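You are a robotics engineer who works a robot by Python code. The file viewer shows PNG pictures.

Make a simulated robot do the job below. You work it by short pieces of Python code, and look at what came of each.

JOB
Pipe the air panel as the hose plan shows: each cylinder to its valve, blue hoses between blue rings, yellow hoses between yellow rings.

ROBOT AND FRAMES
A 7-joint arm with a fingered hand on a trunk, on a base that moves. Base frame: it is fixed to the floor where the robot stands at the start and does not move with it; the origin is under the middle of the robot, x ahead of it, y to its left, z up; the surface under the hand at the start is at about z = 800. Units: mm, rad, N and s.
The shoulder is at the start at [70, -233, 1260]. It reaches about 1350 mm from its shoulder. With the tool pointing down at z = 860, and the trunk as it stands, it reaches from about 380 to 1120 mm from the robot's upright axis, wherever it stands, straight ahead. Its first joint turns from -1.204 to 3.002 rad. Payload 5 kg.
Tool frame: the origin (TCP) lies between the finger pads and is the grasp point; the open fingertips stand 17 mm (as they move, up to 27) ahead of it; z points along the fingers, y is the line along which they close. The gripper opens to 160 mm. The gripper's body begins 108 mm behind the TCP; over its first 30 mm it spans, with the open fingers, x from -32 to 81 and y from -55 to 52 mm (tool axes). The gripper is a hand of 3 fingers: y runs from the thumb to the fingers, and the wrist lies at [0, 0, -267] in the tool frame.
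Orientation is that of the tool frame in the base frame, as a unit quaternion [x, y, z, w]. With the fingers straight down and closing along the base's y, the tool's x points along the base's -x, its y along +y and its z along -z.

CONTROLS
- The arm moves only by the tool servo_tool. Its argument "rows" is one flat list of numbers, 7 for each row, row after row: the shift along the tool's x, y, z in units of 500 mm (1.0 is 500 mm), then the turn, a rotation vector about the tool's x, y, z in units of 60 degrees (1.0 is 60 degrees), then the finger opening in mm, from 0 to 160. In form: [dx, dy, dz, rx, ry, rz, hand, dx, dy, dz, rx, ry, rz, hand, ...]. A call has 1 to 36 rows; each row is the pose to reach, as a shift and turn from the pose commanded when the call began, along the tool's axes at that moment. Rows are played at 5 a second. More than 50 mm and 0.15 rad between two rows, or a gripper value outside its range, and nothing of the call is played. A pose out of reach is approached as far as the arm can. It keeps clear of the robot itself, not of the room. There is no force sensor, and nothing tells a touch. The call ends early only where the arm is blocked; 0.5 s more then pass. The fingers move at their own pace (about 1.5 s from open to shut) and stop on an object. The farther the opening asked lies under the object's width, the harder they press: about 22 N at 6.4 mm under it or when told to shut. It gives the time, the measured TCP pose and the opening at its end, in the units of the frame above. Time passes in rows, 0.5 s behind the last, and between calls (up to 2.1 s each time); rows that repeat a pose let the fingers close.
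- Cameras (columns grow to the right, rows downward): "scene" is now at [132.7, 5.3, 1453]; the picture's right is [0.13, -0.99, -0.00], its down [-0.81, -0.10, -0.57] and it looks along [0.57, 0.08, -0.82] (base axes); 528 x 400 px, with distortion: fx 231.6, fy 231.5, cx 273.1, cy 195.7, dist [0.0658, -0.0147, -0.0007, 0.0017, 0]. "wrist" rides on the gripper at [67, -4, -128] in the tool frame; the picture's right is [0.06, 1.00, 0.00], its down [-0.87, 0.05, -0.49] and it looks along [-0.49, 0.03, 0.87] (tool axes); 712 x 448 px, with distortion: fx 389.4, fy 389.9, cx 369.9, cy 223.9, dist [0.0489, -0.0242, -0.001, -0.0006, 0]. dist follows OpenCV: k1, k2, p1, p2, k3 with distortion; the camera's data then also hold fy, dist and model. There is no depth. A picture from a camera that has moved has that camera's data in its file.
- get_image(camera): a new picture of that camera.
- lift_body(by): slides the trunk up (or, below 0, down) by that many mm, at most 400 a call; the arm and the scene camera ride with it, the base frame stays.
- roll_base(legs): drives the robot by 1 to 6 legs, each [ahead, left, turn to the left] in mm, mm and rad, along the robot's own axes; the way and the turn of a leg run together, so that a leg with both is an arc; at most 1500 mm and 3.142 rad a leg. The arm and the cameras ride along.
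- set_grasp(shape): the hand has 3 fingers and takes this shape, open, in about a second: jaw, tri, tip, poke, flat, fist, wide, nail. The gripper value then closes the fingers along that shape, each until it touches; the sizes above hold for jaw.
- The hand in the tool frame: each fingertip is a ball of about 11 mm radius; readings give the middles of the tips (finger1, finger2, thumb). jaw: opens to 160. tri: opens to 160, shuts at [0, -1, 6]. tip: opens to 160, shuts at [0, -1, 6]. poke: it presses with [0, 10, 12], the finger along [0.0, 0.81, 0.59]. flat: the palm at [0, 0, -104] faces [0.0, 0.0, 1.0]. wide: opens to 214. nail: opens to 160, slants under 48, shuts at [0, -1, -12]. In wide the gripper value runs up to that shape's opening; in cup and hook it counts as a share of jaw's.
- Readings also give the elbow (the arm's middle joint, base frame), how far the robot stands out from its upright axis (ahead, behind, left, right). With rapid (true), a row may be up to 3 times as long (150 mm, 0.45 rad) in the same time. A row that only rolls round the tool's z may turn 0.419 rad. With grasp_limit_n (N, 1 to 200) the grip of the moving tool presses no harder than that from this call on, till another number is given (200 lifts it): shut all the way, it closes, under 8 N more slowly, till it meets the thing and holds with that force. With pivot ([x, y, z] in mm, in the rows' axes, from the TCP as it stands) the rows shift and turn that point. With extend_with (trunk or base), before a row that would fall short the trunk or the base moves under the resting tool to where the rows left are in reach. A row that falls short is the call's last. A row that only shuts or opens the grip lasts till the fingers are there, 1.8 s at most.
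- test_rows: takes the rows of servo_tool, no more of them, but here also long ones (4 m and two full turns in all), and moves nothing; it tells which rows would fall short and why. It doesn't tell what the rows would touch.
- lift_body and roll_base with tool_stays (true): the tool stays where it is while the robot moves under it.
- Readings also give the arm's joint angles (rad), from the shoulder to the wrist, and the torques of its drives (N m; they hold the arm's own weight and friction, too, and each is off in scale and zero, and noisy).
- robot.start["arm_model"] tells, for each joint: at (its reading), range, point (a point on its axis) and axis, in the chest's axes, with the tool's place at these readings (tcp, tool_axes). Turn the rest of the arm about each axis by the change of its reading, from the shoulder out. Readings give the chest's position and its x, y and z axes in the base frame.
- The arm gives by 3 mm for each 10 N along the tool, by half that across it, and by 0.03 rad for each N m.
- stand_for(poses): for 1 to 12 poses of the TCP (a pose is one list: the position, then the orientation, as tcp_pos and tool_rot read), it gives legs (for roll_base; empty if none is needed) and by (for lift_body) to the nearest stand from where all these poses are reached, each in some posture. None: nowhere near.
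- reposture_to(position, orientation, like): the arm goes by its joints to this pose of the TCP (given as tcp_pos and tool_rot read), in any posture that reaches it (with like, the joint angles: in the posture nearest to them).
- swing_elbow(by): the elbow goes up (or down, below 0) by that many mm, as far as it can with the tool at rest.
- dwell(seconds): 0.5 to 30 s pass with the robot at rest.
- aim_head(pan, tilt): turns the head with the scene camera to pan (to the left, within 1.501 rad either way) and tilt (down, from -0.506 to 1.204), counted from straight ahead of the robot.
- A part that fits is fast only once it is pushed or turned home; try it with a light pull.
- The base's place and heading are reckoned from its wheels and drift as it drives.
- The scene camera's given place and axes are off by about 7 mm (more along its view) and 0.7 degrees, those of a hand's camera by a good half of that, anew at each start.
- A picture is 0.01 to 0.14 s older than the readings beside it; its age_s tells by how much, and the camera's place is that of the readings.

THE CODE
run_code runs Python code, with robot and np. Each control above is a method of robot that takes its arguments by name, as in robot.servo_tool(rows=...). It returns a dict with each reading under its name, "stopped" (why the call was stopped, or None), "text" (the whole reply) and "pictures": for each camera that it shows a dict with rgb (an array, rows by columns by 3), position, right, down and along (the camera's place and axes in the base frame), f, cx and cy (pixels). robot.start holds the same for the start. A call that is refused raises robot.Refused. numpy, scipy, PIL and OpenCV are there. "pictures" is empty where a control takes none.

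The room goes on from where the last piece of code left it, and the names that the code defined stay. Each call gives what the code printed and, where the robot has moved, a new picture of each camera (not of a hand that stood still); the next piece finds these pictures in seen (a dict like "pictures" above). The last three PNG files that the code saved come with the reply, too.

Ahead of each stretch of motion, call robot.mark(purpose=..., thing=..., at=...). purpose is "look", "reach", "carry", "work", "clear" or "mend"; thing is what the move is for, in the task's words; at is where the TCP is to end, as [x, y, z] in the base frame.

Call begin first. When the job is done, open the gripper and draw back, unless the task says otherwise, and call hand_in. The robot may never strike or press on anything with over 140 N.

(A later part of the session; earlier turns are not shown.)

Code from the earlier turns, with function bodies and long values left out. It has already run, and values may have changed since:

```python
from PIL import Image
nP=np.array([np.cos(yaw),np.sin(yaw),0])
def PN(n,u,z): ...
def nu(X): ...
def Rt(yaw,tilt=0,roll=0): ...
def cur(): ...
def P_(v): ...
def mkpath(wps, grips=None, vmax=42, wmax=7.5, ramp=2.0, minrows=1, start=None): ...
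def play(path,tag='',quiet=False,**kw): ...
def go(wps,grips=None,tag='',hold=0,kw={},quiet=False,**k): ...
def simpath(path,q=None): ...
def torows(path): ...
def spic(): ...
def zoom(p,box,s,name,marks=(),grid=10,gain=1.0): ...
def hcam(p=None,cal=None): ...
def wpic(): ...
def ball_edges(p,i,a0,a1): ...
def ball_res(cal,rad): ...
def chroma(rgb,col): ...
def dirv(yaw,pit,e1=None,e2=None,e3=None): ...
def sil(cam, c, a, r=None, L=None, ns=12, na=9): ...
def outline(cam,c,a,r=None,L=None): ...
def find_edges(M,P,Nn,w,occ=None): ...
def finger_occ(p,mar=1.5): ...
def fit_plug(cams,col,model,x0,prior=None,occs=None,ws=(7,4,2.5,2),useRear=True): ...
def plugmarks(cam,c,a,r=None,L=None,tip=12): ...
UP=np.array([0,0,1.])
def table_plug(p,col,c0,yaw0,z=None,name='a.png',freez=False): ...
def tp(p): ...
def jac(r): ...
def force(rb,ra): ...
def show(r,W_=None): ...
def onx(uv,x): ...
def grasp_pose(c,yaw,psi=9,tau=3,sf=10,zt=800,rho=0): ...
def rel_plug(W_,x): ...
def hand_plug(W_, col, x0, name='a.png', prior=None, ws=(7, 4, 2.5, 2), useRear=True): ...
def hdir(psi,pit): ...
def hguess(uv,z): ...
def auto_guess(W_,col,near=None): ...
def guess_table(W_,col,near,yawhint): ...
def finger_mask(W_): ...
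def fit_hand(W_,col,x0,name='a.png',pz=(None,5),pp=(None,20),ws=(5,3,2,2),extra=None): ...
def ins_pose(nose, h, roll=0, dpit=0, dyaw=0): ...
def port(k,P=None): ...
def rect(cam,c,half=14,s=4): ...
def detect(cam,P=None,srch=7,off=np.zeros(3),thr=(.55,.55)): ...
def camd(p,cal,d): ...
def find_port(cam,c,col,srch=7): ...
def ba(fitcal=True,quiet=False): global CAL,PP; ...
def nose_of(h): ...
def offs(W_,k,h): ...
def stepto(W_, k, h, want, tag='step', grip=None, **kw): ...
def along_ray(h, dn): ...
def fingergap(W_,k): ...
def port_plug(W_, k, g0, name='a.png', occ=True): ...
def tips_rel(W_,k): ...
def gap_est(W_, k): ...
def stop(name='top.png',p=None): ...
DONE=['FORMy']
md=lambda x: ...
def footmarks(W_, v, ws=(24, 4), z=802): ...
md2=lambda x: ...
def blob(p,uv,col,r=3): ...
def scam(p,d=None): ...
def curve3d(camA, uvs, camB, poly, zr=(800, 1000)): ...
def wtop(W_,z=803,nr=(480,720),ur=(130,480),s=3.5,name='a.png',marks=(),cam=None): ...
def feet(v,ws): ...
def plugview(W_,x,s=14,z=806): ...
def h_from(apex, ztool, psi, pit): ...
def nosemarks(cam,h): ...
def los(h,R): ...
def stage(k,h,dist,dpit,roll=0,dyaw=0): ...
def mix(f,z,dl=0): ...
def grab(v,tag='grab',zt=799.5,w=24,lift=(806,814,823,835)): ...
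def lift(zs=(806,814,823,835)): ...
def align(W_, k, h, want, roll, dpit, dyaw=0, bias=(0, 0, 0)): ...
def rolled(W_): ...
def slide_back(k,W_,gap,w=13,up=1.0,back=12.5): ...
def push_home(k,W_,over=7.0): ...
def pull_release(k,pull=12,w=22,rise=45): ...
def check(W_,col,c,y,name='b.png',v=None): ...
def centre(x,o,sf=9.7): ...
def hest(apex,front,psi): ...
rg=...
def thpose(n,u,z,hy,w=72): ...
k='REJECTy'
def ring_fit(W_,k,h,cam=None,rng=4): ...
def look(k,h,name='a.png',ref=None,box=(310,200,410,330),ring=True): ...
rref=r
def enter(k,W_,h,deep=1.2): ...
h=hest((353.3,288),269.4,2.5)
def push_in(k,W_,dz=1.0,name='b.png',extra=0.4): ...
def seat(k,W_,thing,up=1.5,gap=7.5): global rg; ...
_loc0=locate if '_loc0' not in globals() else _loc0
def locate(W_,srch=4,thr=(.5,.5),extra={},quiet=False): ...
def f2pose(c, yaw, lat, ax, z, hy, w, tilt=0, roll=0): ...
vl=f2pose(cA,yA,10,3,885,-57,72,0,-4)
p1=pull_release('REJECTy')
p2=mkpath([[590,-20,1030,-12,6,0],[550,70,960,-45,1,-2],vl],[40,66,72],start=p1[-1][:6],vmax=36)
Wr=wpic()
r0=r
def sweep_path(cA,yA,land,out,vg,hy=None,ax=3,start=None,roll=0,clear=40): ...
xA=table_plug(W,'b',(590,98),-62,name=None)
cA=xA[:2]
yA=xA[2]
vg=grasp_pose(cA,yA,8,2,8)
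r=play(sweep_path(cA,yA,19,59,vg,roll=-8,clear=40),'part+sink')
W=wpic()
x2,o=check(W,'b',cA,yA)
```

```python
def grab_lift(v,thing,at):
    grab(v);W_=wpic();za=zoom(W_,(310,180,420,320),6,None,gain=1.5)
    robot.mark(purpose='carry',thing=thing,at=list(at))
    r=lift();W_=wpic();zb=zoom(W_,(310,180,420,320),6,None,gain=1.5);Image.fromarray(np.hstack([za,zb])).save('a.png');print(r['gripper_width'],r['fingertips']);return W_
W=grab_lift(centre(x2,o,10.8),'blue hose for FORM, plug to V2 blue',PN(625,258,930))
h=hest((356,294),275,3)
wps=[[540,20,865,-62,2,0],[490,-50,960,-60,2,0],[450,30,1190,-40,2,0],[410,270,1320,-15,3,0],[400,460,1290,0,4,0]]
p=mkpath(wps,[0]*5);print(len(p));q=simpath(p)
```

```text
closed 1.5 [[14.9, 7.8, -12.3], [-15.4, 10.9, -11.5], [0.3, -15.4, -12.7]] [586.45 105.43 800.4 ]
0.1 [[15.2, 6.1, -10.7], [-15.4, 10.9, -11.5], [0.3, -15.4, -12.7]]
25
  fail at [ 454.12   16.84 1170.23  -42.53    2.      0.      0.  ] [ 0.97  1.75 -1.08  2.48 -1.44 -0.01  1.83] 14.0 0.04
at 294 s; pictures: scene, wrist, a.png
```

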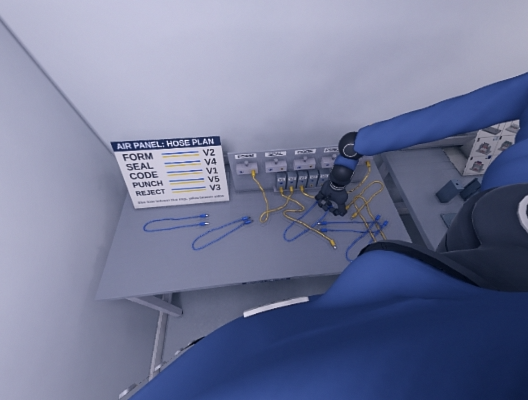

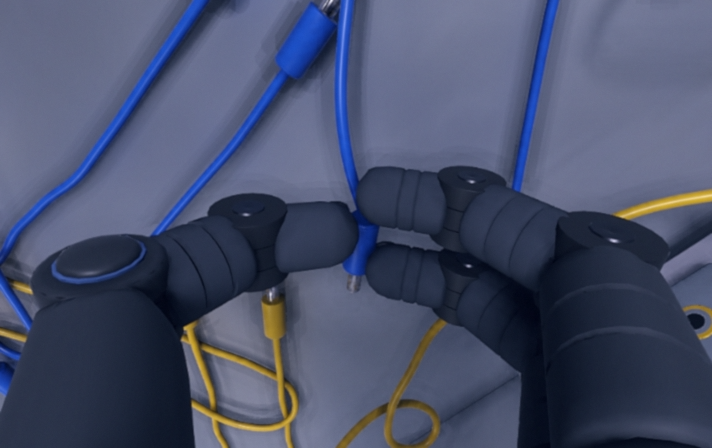

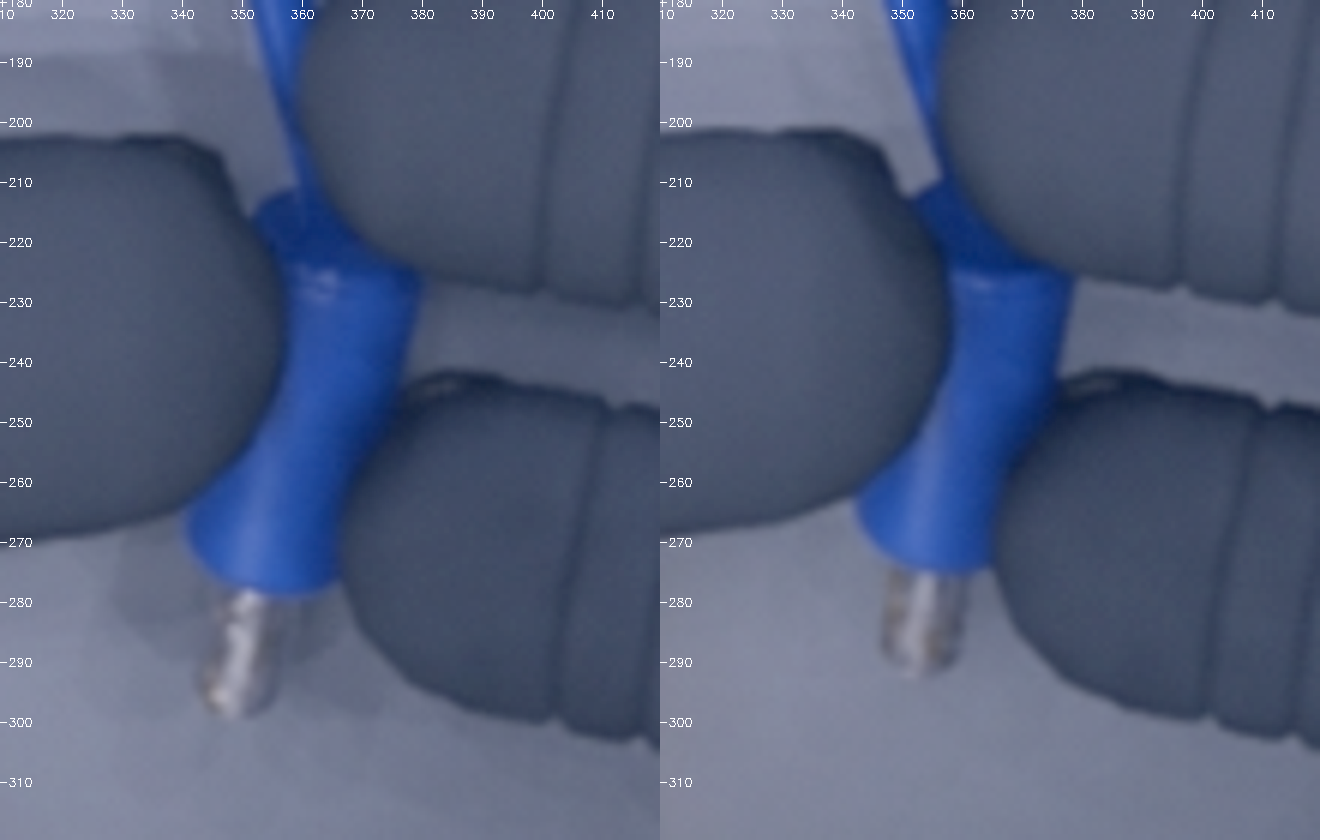

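```python
for wps in ([[540,20,865,-62,2,0],[510,-50,960,-60,2,0],[560,30,1170,-40,2,0],[570,270,1300,-15,0,0],[450,500,1280,0,0,0]],
            [[540,20,865,-62,2,0],[510,-50,960,-60,2,0],[540,60,1130,-40,0,0],[540,300,1240,-15,-5,0],[430,520,1240,0,-5,0]],
            [[540,20,865,-62,2,0],[510,-50,960,-60,2,0],[530,80,1100,-40,0,0],[500,320,1180,-15,0,0],[410,520,1200,0,0,0]],
            [[540,20,865,-62,2,0],[510,-50,960,-60,2,0],[570,60,1150,-40,-5,0],[560,300,1300,-15,-15,0],[440,520,1300,0,-15,0]]):
    p=mkpath(wps,[0]*5);print(len(p));q=simpath(p);print(robot.test_rows(rows=torows(p))['text'][:300])
print([ (j['range']) for j in robot.start['arm_model']['joints']] if 'joints' in robot.start['arm_model'] else robot.start['arm_model'])
```

```text
26
  fail at [ 475.53  467.51 1287.32   -1.61    0.      0.      0.  ] [-1.09  2.52  1.3   2.4  -1.27  0.27  2.13] 4.7 0.02
would fall short: row 25, 26 (row 25: joint 1, 2 at its end (1 is at the shoulder); short by 12.0 mm and 0.017 rad; another posture of the arm reaches the last pose; with extend_with the robot looks for a place from which the rows are in reach)
fingertips at the last pose, as now bent (base frame): 
25
  fail at [ 454.79  486.63 1240.     -1.79   -5.      0.      0.  ] [-1.03  2.55  1.09  2.4  -1.04  0.25  2.12] 17.3 0.06
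every row is in reach
fingertips at the last pose, as now bent (base frame): [[566.0, 360.0, 1252.0], [595.0, 355.0, 1249.0], [573.0, 335.0, 1252.0]]
24
  ok [ 1.92  0.39 -1.9   2.42 -1.2   0.08  2.32] elbow [ 639.35  192.32 1709.36]
every row is in reach
fingertips at the last pose, as now bent (base frame): [[546.0, 367.0, 1210.0], [576.0, 362.0, 1210.0], [553.0, 342.0, 1212.0]]
26
  fail at [ 446.41  511.68 1300.     -0.44  -15.      0.      0.  ] [-1.03  2.55  1.19  2.3  -1.06  0.51  2.08] 12.5 0.05
every row is in reach
fingertips at the last pose, as now bent (base frame): [[577.0, 356.0, 1314.0], [606.0, 351.0, 1306.0], [585.0, 331.0, 1312.0]]
{'at': [2.1951, 0.49864, -1.82125, 1.89089, -1.46102, 0.53023, 1.35246], 'range': [[-1.15192, 2.96706], [-0.40143, 2.56563], [-2.56563, 2.56563], [0.03491, 2.51327], [-1.46608, 1.46608], [-2.00713, 2.00713], [-3.00197, 3.00197]], 'point': [[64.5, -141.4, 1.3], [64.5, -229.3, 1.5], [184.1, -309.6, 88.8], [483.0, -464.9, 295.1], [629.4, -65.6, 273.3], [676.5, -76.4, 192.4], [677.0, -76.7, 137.4]], 'axis': [[0.0, -1.0, 0.0031], [0.5881, -0.0025, -0.8088], [0.7102, -0.4767, 0.518], [-0.4739, 0.2203, 0.8526], [0.8379, -0.1848, 0.5135], [0.2171, 0.9761, -0.0031], [0.0082, -0.005, -1.0]], 'slides': [False, False, False, False, False, False, False], 'tcp': [678.7, -77.7, -74.3], 'tool_axes': [[-1.0, 0.0004, -0.0082], [0.0005, 1.0, -0.005], [0.0082, -0.005, -1.0]]}
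at 294 s; pictures: scene, wrist
```

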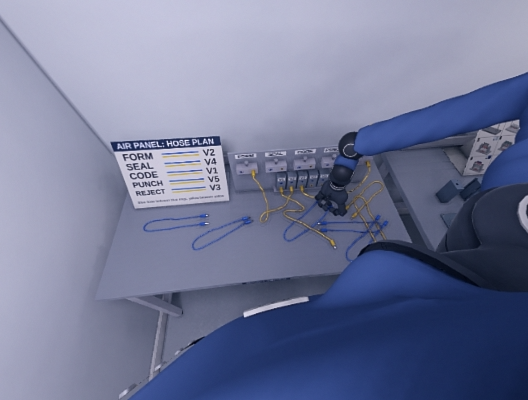

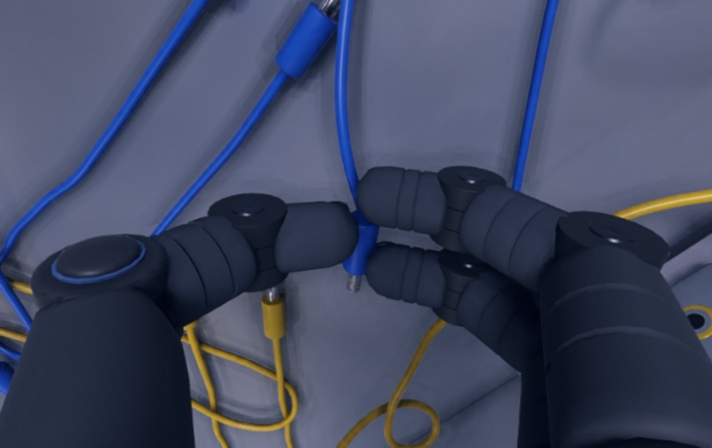

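```python
r=go([[540,20,865,-62,2,0],[510,-50,960,-60,2,0],[535,80,1130,-40,0,0]],[0]*3,'carry')
W=wpic();S=spic();wtop(S,804,(300,760),(-230,760),1.5,'top.png',cam=scam(S))
```

```text
t 298.2 nuz [ 535.8    80.27 1129.4 ] ytr [-40.13   0.27  -0.24] w 0.1 tips [[15.2, 6.1, -10.7], [-15.4, 10.9, -11.5], [0.3, -15.4, -12.7]] stopped None
   q [1.477, 1.501, -1.628, 2.374, -1.477, -0.12, 1.899] tau [14.71, 6.01, 14.35, -3.46, 0.05, 0.56, -0.49] elbow [ 358.44 -298.31 1538.8 ] trunk [-928.0, 12.0]
   err nuz [ 0.8   0.27 -0.6 ] ang [-0.13  0.27 -0.24]
at 299 s; pictures: scene, wrist, top.png
```

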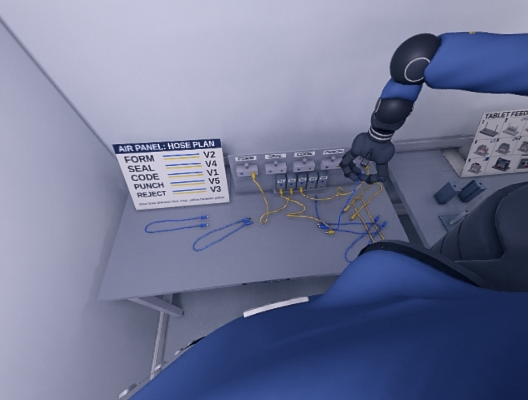

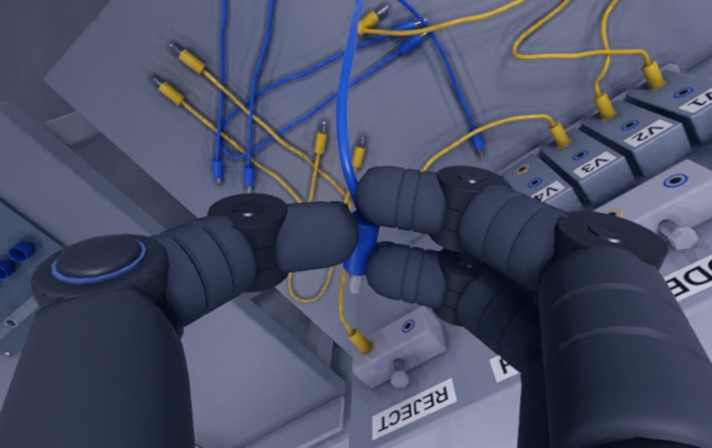

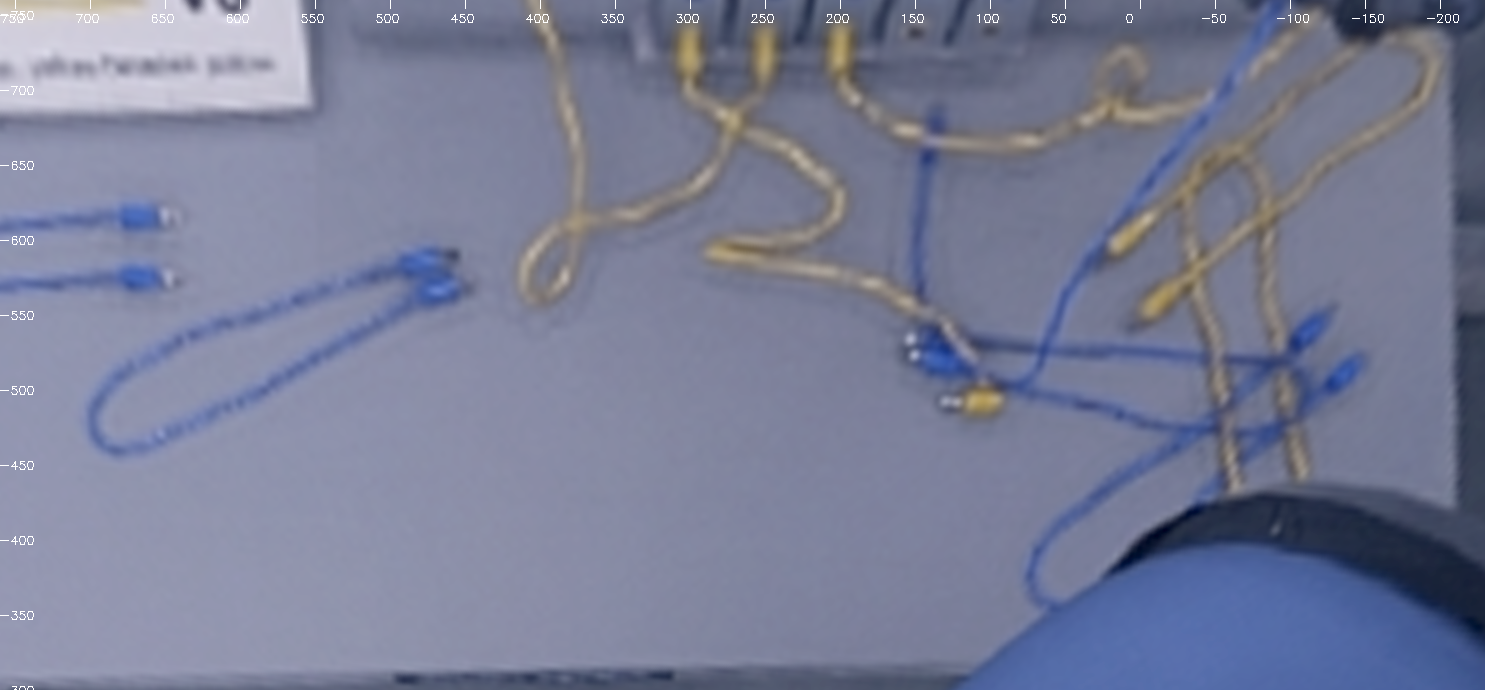

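```python
W82=W;zoom(W,(310,0,560,170),5,'a.png',gain=1.3);zoom(S,(275,180,375,260),11,'b.png',gain=1.2)
```

```text
at 299 s; pictures: a.png, b.png
```

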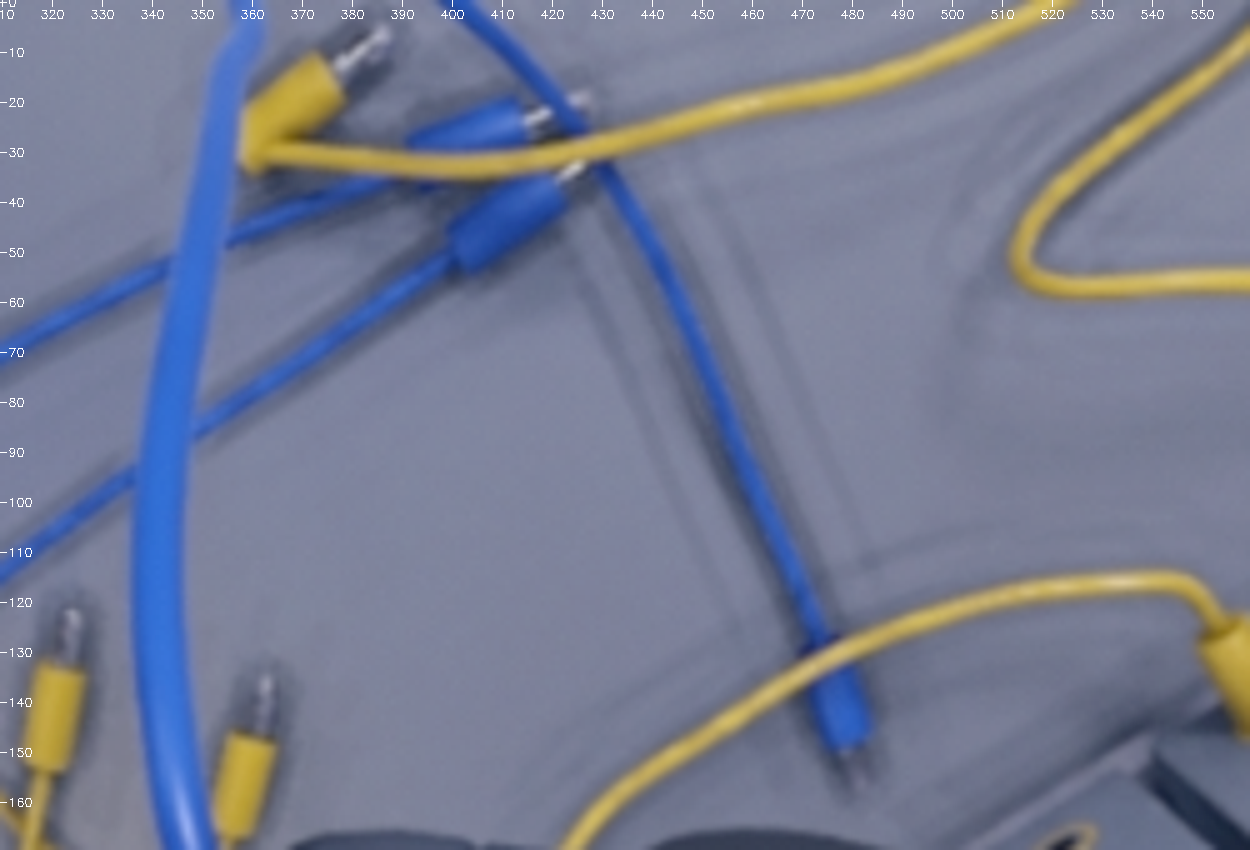

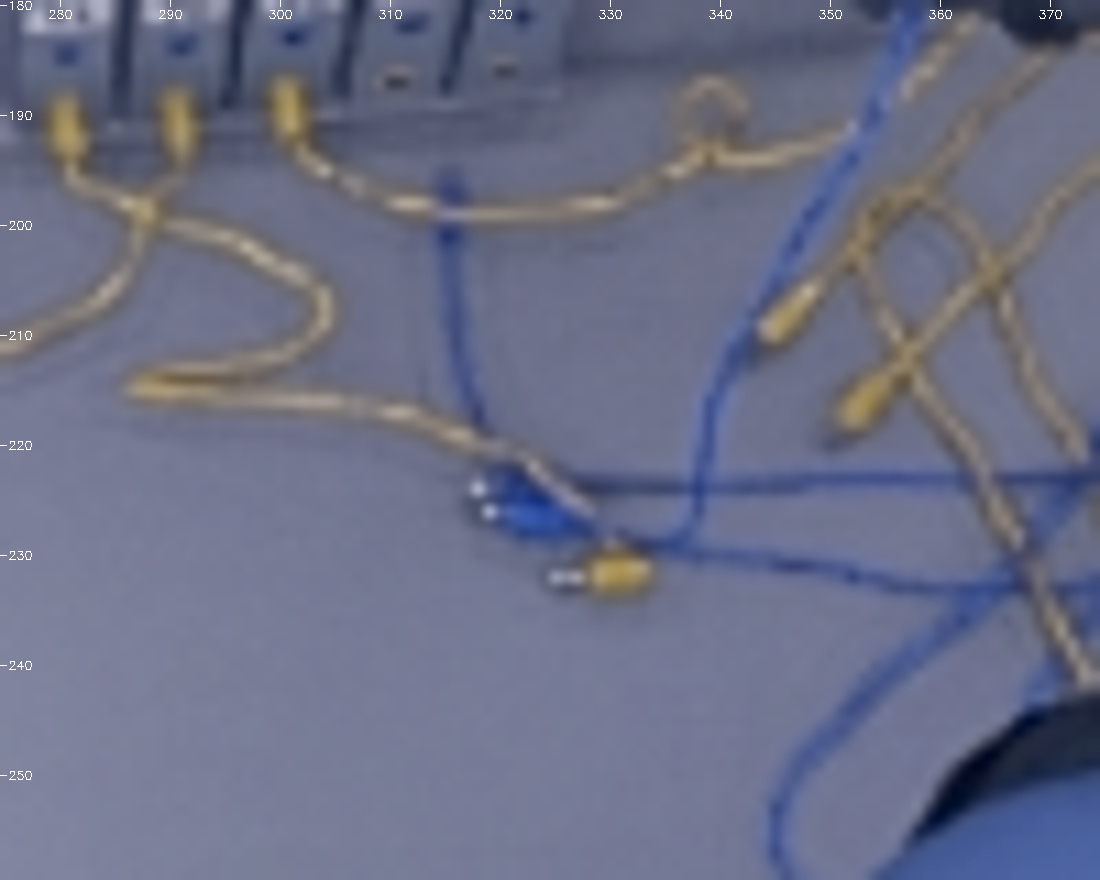

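```python
wps=[[515,200,1170,-28,0,0],[485,350,1195,-12,0,0],[420,520,1205,0,0,0]]
p=mkpath(wps,[0]*3,vmax=36);print(len(p));q=simpath(p);t=robot.test_rows(rows=torows(p))['text'];print(t[:200])
if t.startswith('every'):
    r=play(p,'carry')
    W=wpic();S=spic();wtop(S,804,(300,760),(-230,760),1.5,'top.png',cam=scam(S));zoom(S,(180,130,380,290),6,'b.png',gain=1.2)
```

```text
15
  ok [ 1.91  0.4  -1.92  2.4  -1.2   0.07  2.29] elbow [ 640.31  186.83 1715.55]
every row is in reach
fingertips at the last pose, as now bent (base frame): [[555.0, 363.0, 1215.0], [585.0, 358.0, 1215.0], [562.0, 339.0, 1217.0]]
t 303.2 nuz [ 419.39  520.69 1205.1 ] ytr [-0.14 -0.25  0.07] w 0.1 tips [[15.2, 6.1, -10.7], [-15.4, 10.9, -11.5], [0.8, -14.2, -12.8]] stopped None
   q [1.902, 0.405, -1.885, 2.417, -1.227, 0.07, 2.309] tau [39.68, 0.54, 13.62, -8.18, 0.51, 0.6, -0.31] elbow [ 640.72  192.84 1710.8 ] trunk [-940.0, 0.0]
   err nuz [-0.61  0.69  0.1 ] ang [-0.14 -0.25  0.07]
at 305 s; pictures: scene, wrist, top.png, b.png
```

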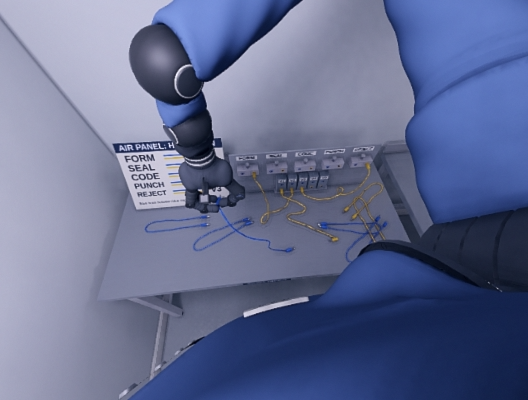

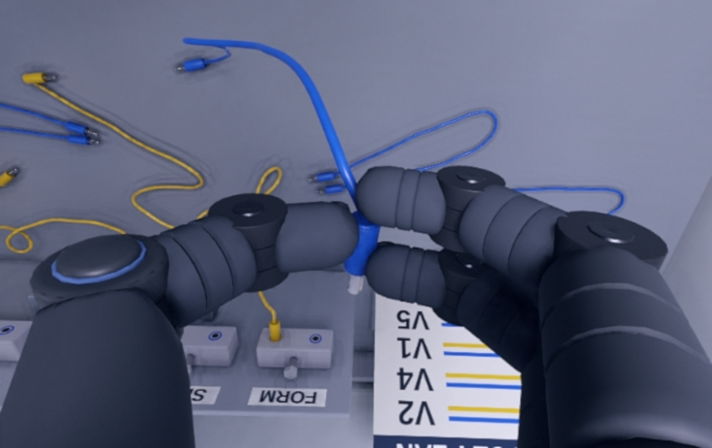

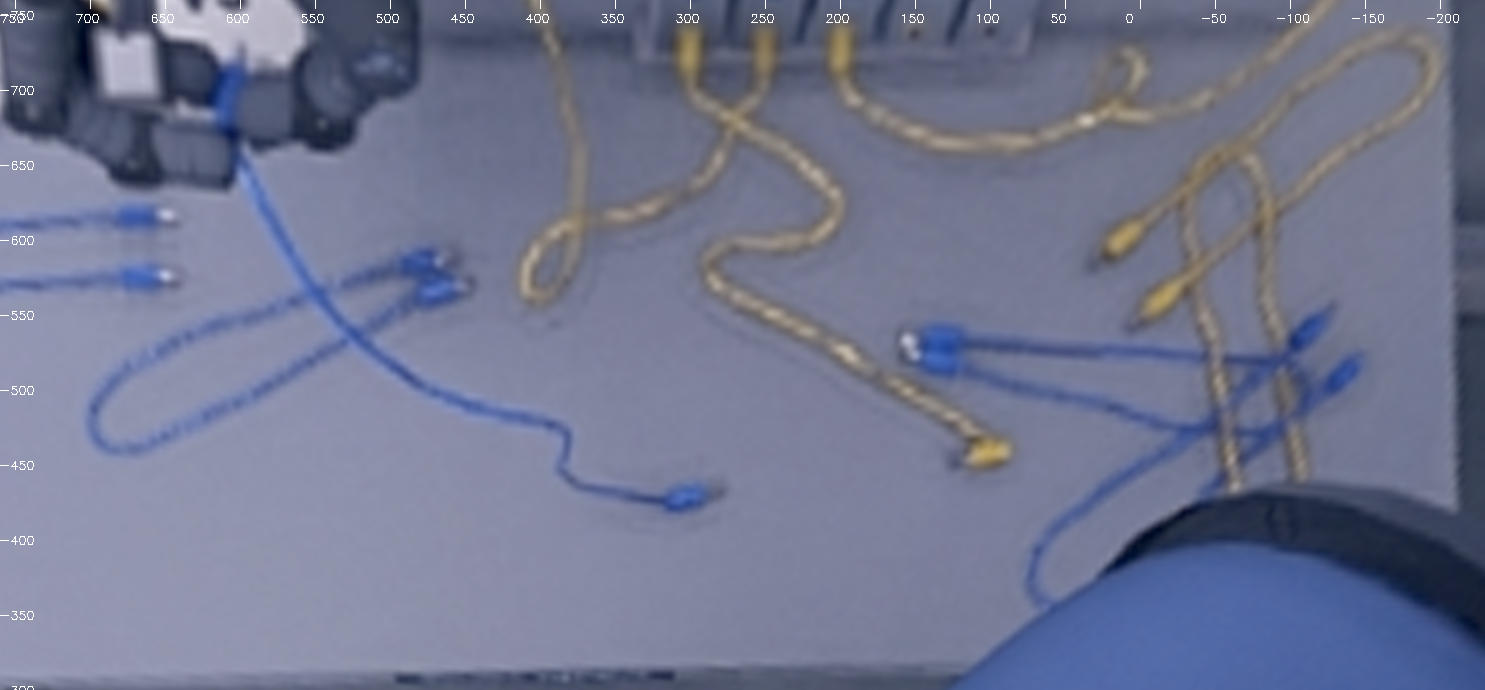

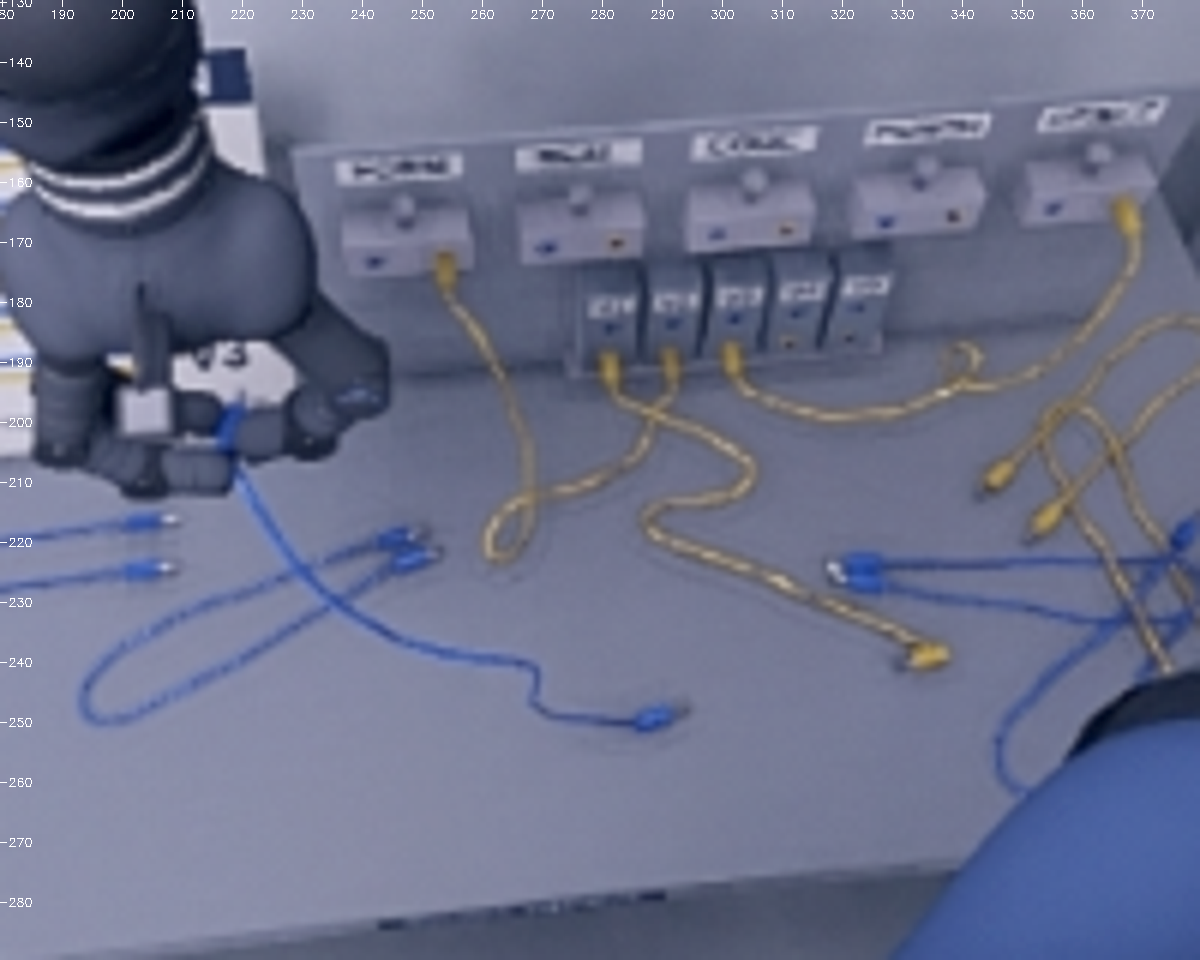

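```python
k='V2b';h=hest((354.5,293),275,3)
vs=stage(k,h,60,2,roll=0);print(vs)
wps=[[490,400,1130,0,2,0],[565,290,1010,2,5,0],vs]
p=mkpath(wps,[0]*3,vmax=38);print(len(p));q=simpath(p)
r=play(p,'carry')
W=look(k,h,'a.png',ring=False);S=spic();wtop(S,804,(300,760),(-230,760),1.5,'top.png',cam=scam(S))
```

```text
[633.19 256.56 921.7    3.8    7.99  -0.42]
14
  ok [ 1.41  1.01 -2.02  2.05 -1.03 -0.47  1.22] elbow [ 557.38 -123.74 1478.51]
t 310.7 nuz [633.21 255.77 921.5 ] ytr [ 3.61  7.62 -0.69] w 0.1 tips [[15.2, 6.1, -10.7], [-15.1, 9.7, -11.9], [0.8, -14.2, -12.8]] stopped None
   q [1.539, 0.965, -2.187, 2.07, -0.97, -0.445, 1.278] tau [35.52, 2.63, 14.36, -1.34, 0.62, 0.25, -0.29] elbow [ 573.81 -103.98 1509.2 ] trunk [-940.0, 0.0]
   err nuz [ 0.02 -0.79 -0.2 ] ang [-0.19 -0.37 -0.28]
locate ['V5y'] [-0.88 -1.16  0.35 -0.49  0.21 -0.48] rms 0.48
locate ['V5y'] [-0.88 -1.16  0.35 -0.49  0.21 -0.48] rms 0.48
nose - port [-40.73  -4.11  40.71] plug yaw,pitch -0.1 1.9
  cmd-true [-1.64  1.52  0.5 ] w 0.1 [[15.2, 6.1, -10.7], [-15.1, 9.7, -11.9], [0.8, -14.2, -12.8]] F
at 313 s; pictures: scene, wrist, a.png, top.png
```

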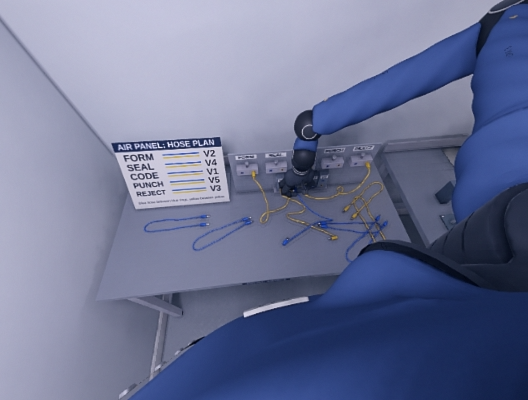

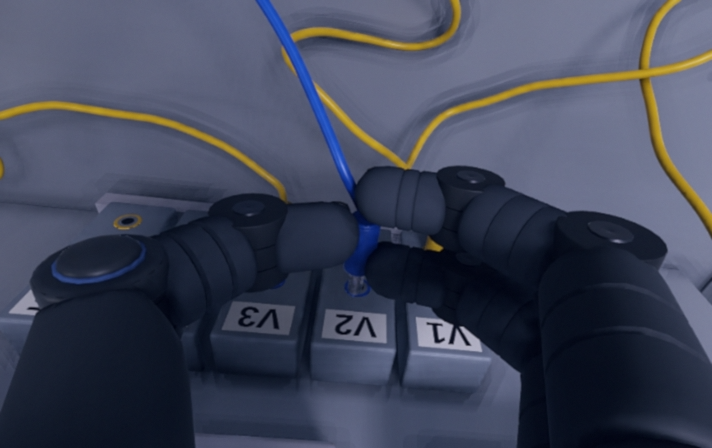

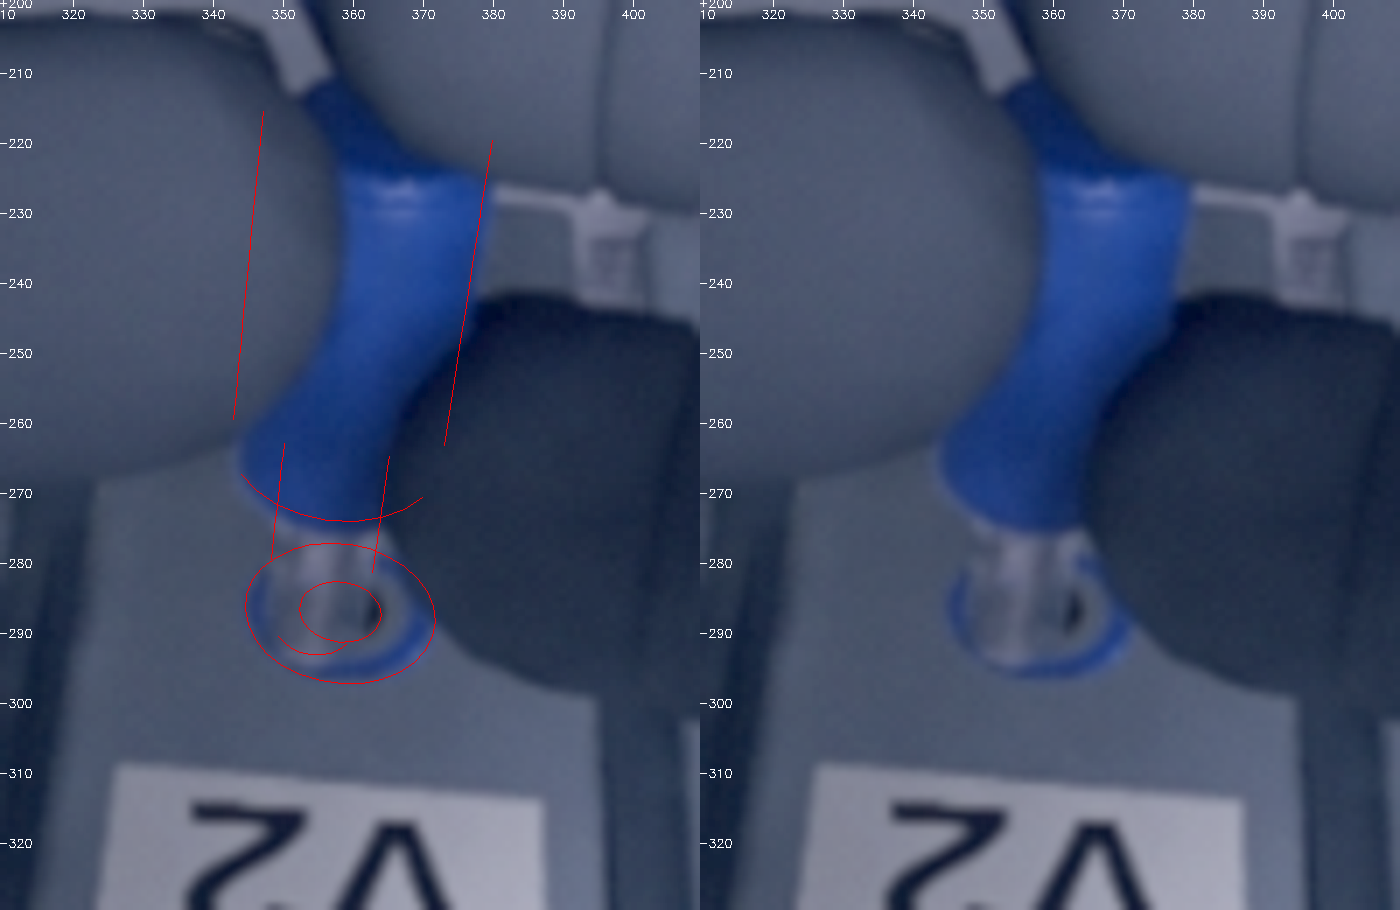

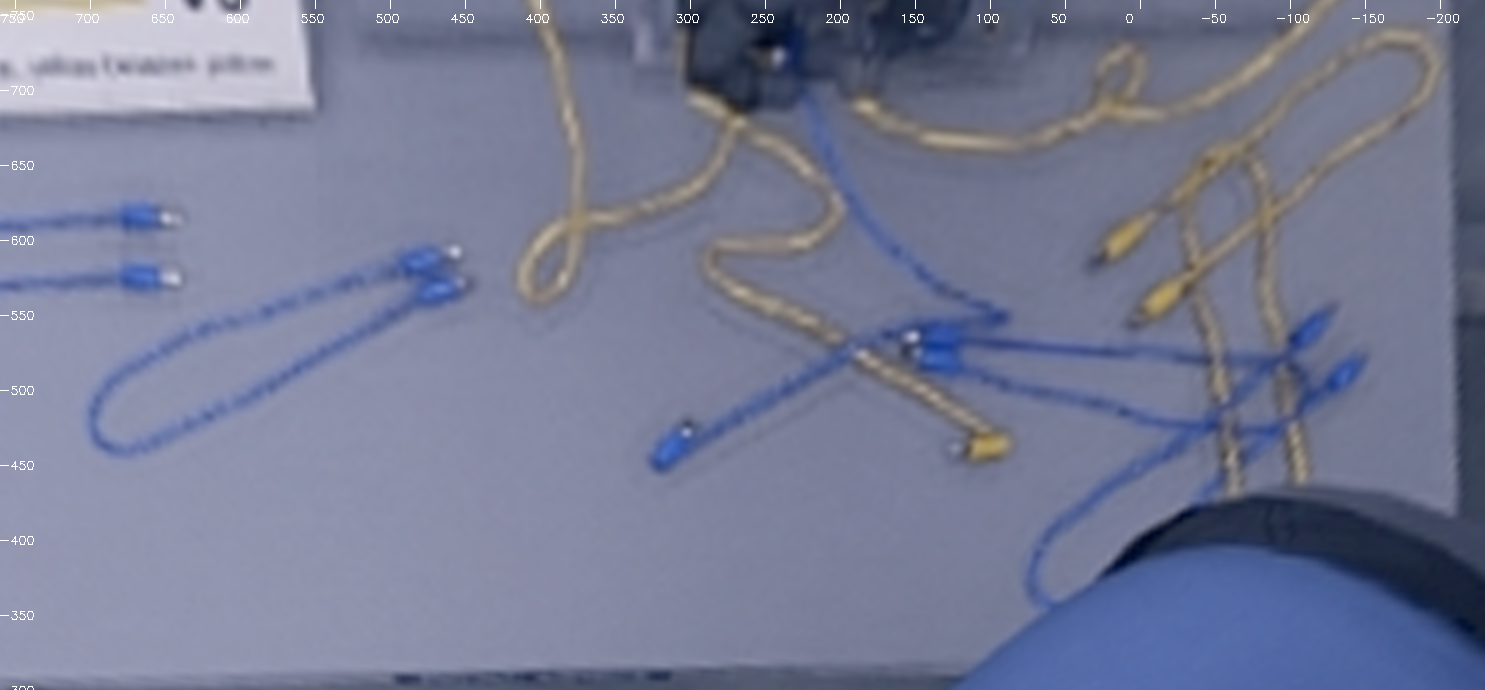

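```python
h=hest((355.2,294.3),275.8,2.5);print(h,nose_of(h))
def to_stage(k,h,W_,roll,thing,dpit=3,dist=9):
    global rref
    vs=stage(k,h,dist,dpit,roll=roll);off=cur()[:3]-nu(W_['true'][0]);vs[:3]+=0.5*off+0.5*np.array([-1.6,0.6,-0.2])
    robot.mark(purpose='carry',thing=thing,at=list(P_(vs)+nP*14-UP*6))
    rref=go([vs],[0],'stage',quiet=True,vmax=16)
    return look(k,h,'a.png')
W=to_stage(k,h,W,0,'blue hose for FORM, plug into V2 blue',dpit=2.5)
```

```text
[-6.73 -1.97 -5.56  2.5   5.2 ] [-32.6  -3.1  -3.2]
locate ['V4y', 'V5y'] [-0.16  0.34  0.15 -0.09  0.08  0.04] rms 0.15
  ring shift [0.  0.6] score 25.2 n 34
nose - port [-4.82  0.64  6.29] plug yaw,pitch 0.4 2.7
  cmd-true [-2.23  0.26  0.16] w 0.1 [[15.2, 6.1, -10.7], [-15.1, 9.7, -11.9], [0.8, -14.2, -12.8]] F
at 316 s; pictures: scene, wrist, a.png
```

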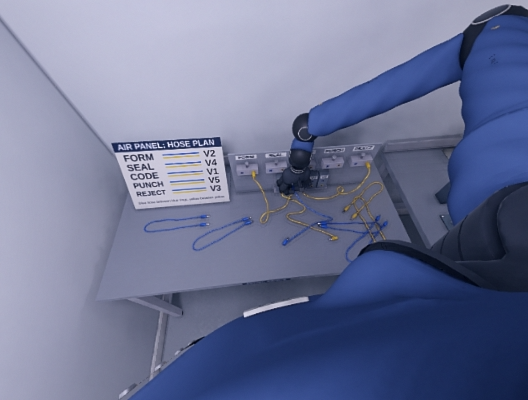

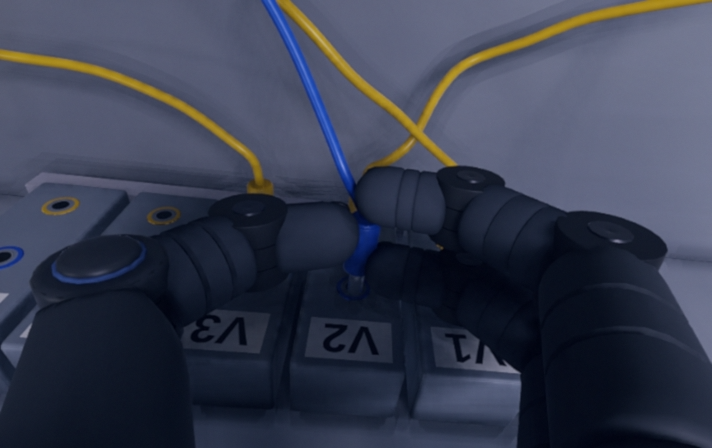

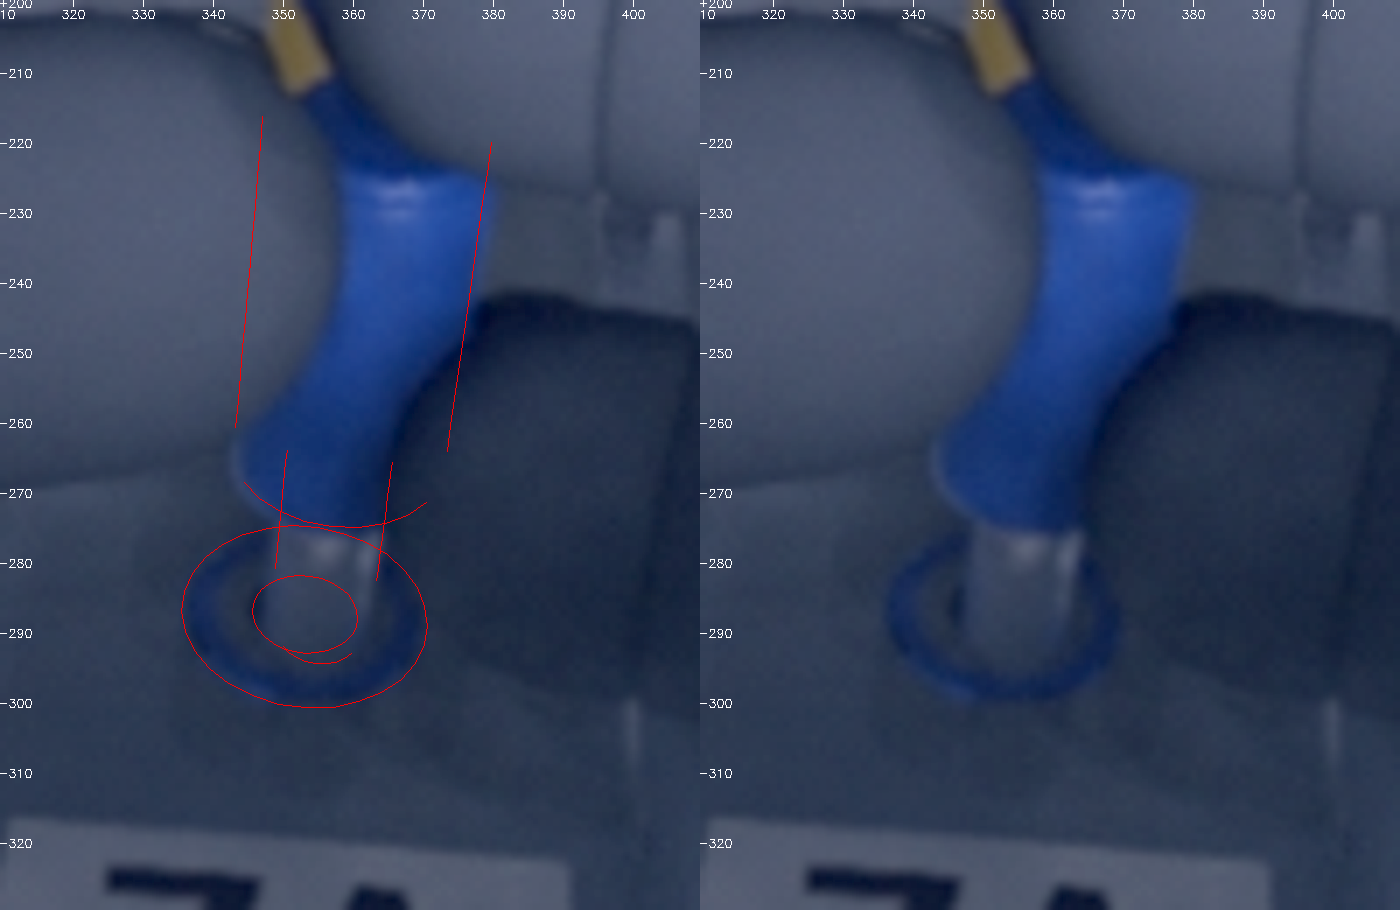

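```python
h=hest((354.7,294.3),275.7,2.8);W=enter(k,W,h)
```

```text
locate ['V4y', 'V5y'] [ 0.54  0.17  0.24  0.1  -0.24 -0.02] rms 0.2
  ring shift [0.2 0. ] score 23.2 n 48
nose - port [-0.09 -0.03 -0.2 ] plug yaw,pitch 0.1 2.8
  cmd-true [-0.27  0.36 -0.47] w 0.1 [[15.2, 6.1, -10.7], [-15.1, 9.7, -11.9], [0.8, -14.2, -12.8]] F [-4.21 -2.05  4.72]
  tips to face [38.8, 9.3, 22.5]
at 317 s; pictures: scene, wrist, a.png
```

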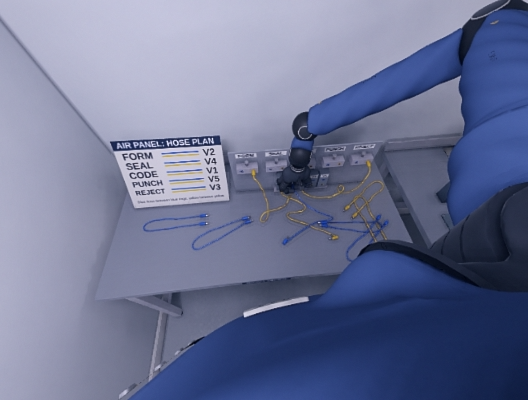

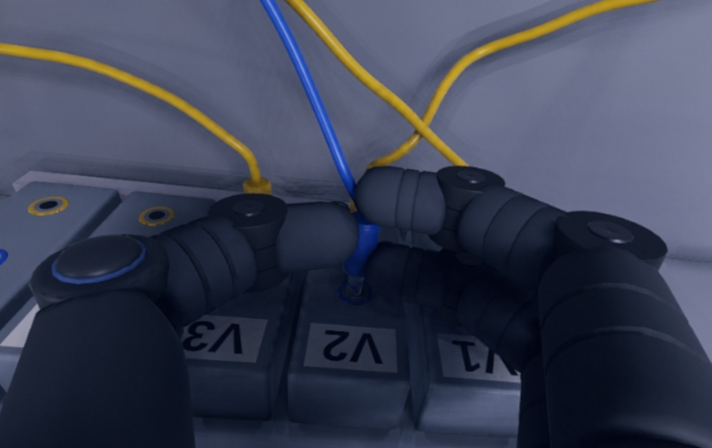

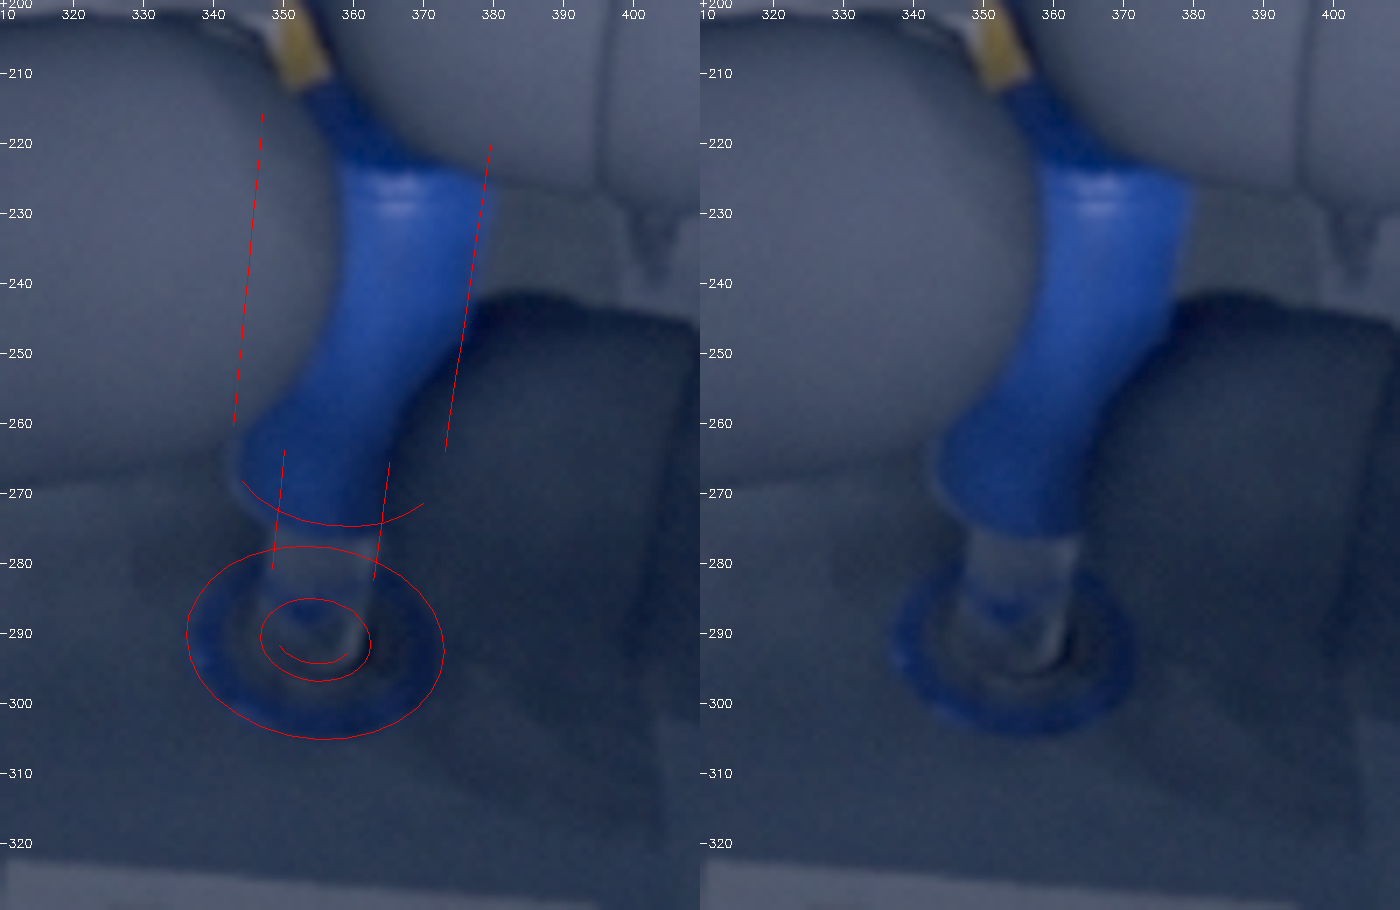

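```python
v=cur();v1=v+[0.3,0.4,0.9,0,0,0];v2=v1+[2.5,0,0.2,0,0,0]
r=play([np.r_[v1,0],np.r_[v1,0],np.r_[v2,0]],'in',True)
W=look(k,h,'a.png',rref);fingergap(W,k)
```

```text
locate ['V4y', 'V5y'] [-0.03  0.03  1.76 -0.4  -0.1  -0.16] rms 0.56
  ring shift [0.  0.2] score 21.5 n 31
nose - port [ 3.02 -0.49  0.46] plug yaw,pitch -0.4 2.6
  cmd-true [-0.56  0.98 -0.13] w 0.1 [[15.5, 5.5, -10.7], [-14.9, 12.1, -11.2], [0.2, -15.4, -12.6]] F [-2.23  0.38 -3.31]
  tips to face [35.9, 6.3, 18.8]
at 318 s; pictures: scene, wrist, a.png
```

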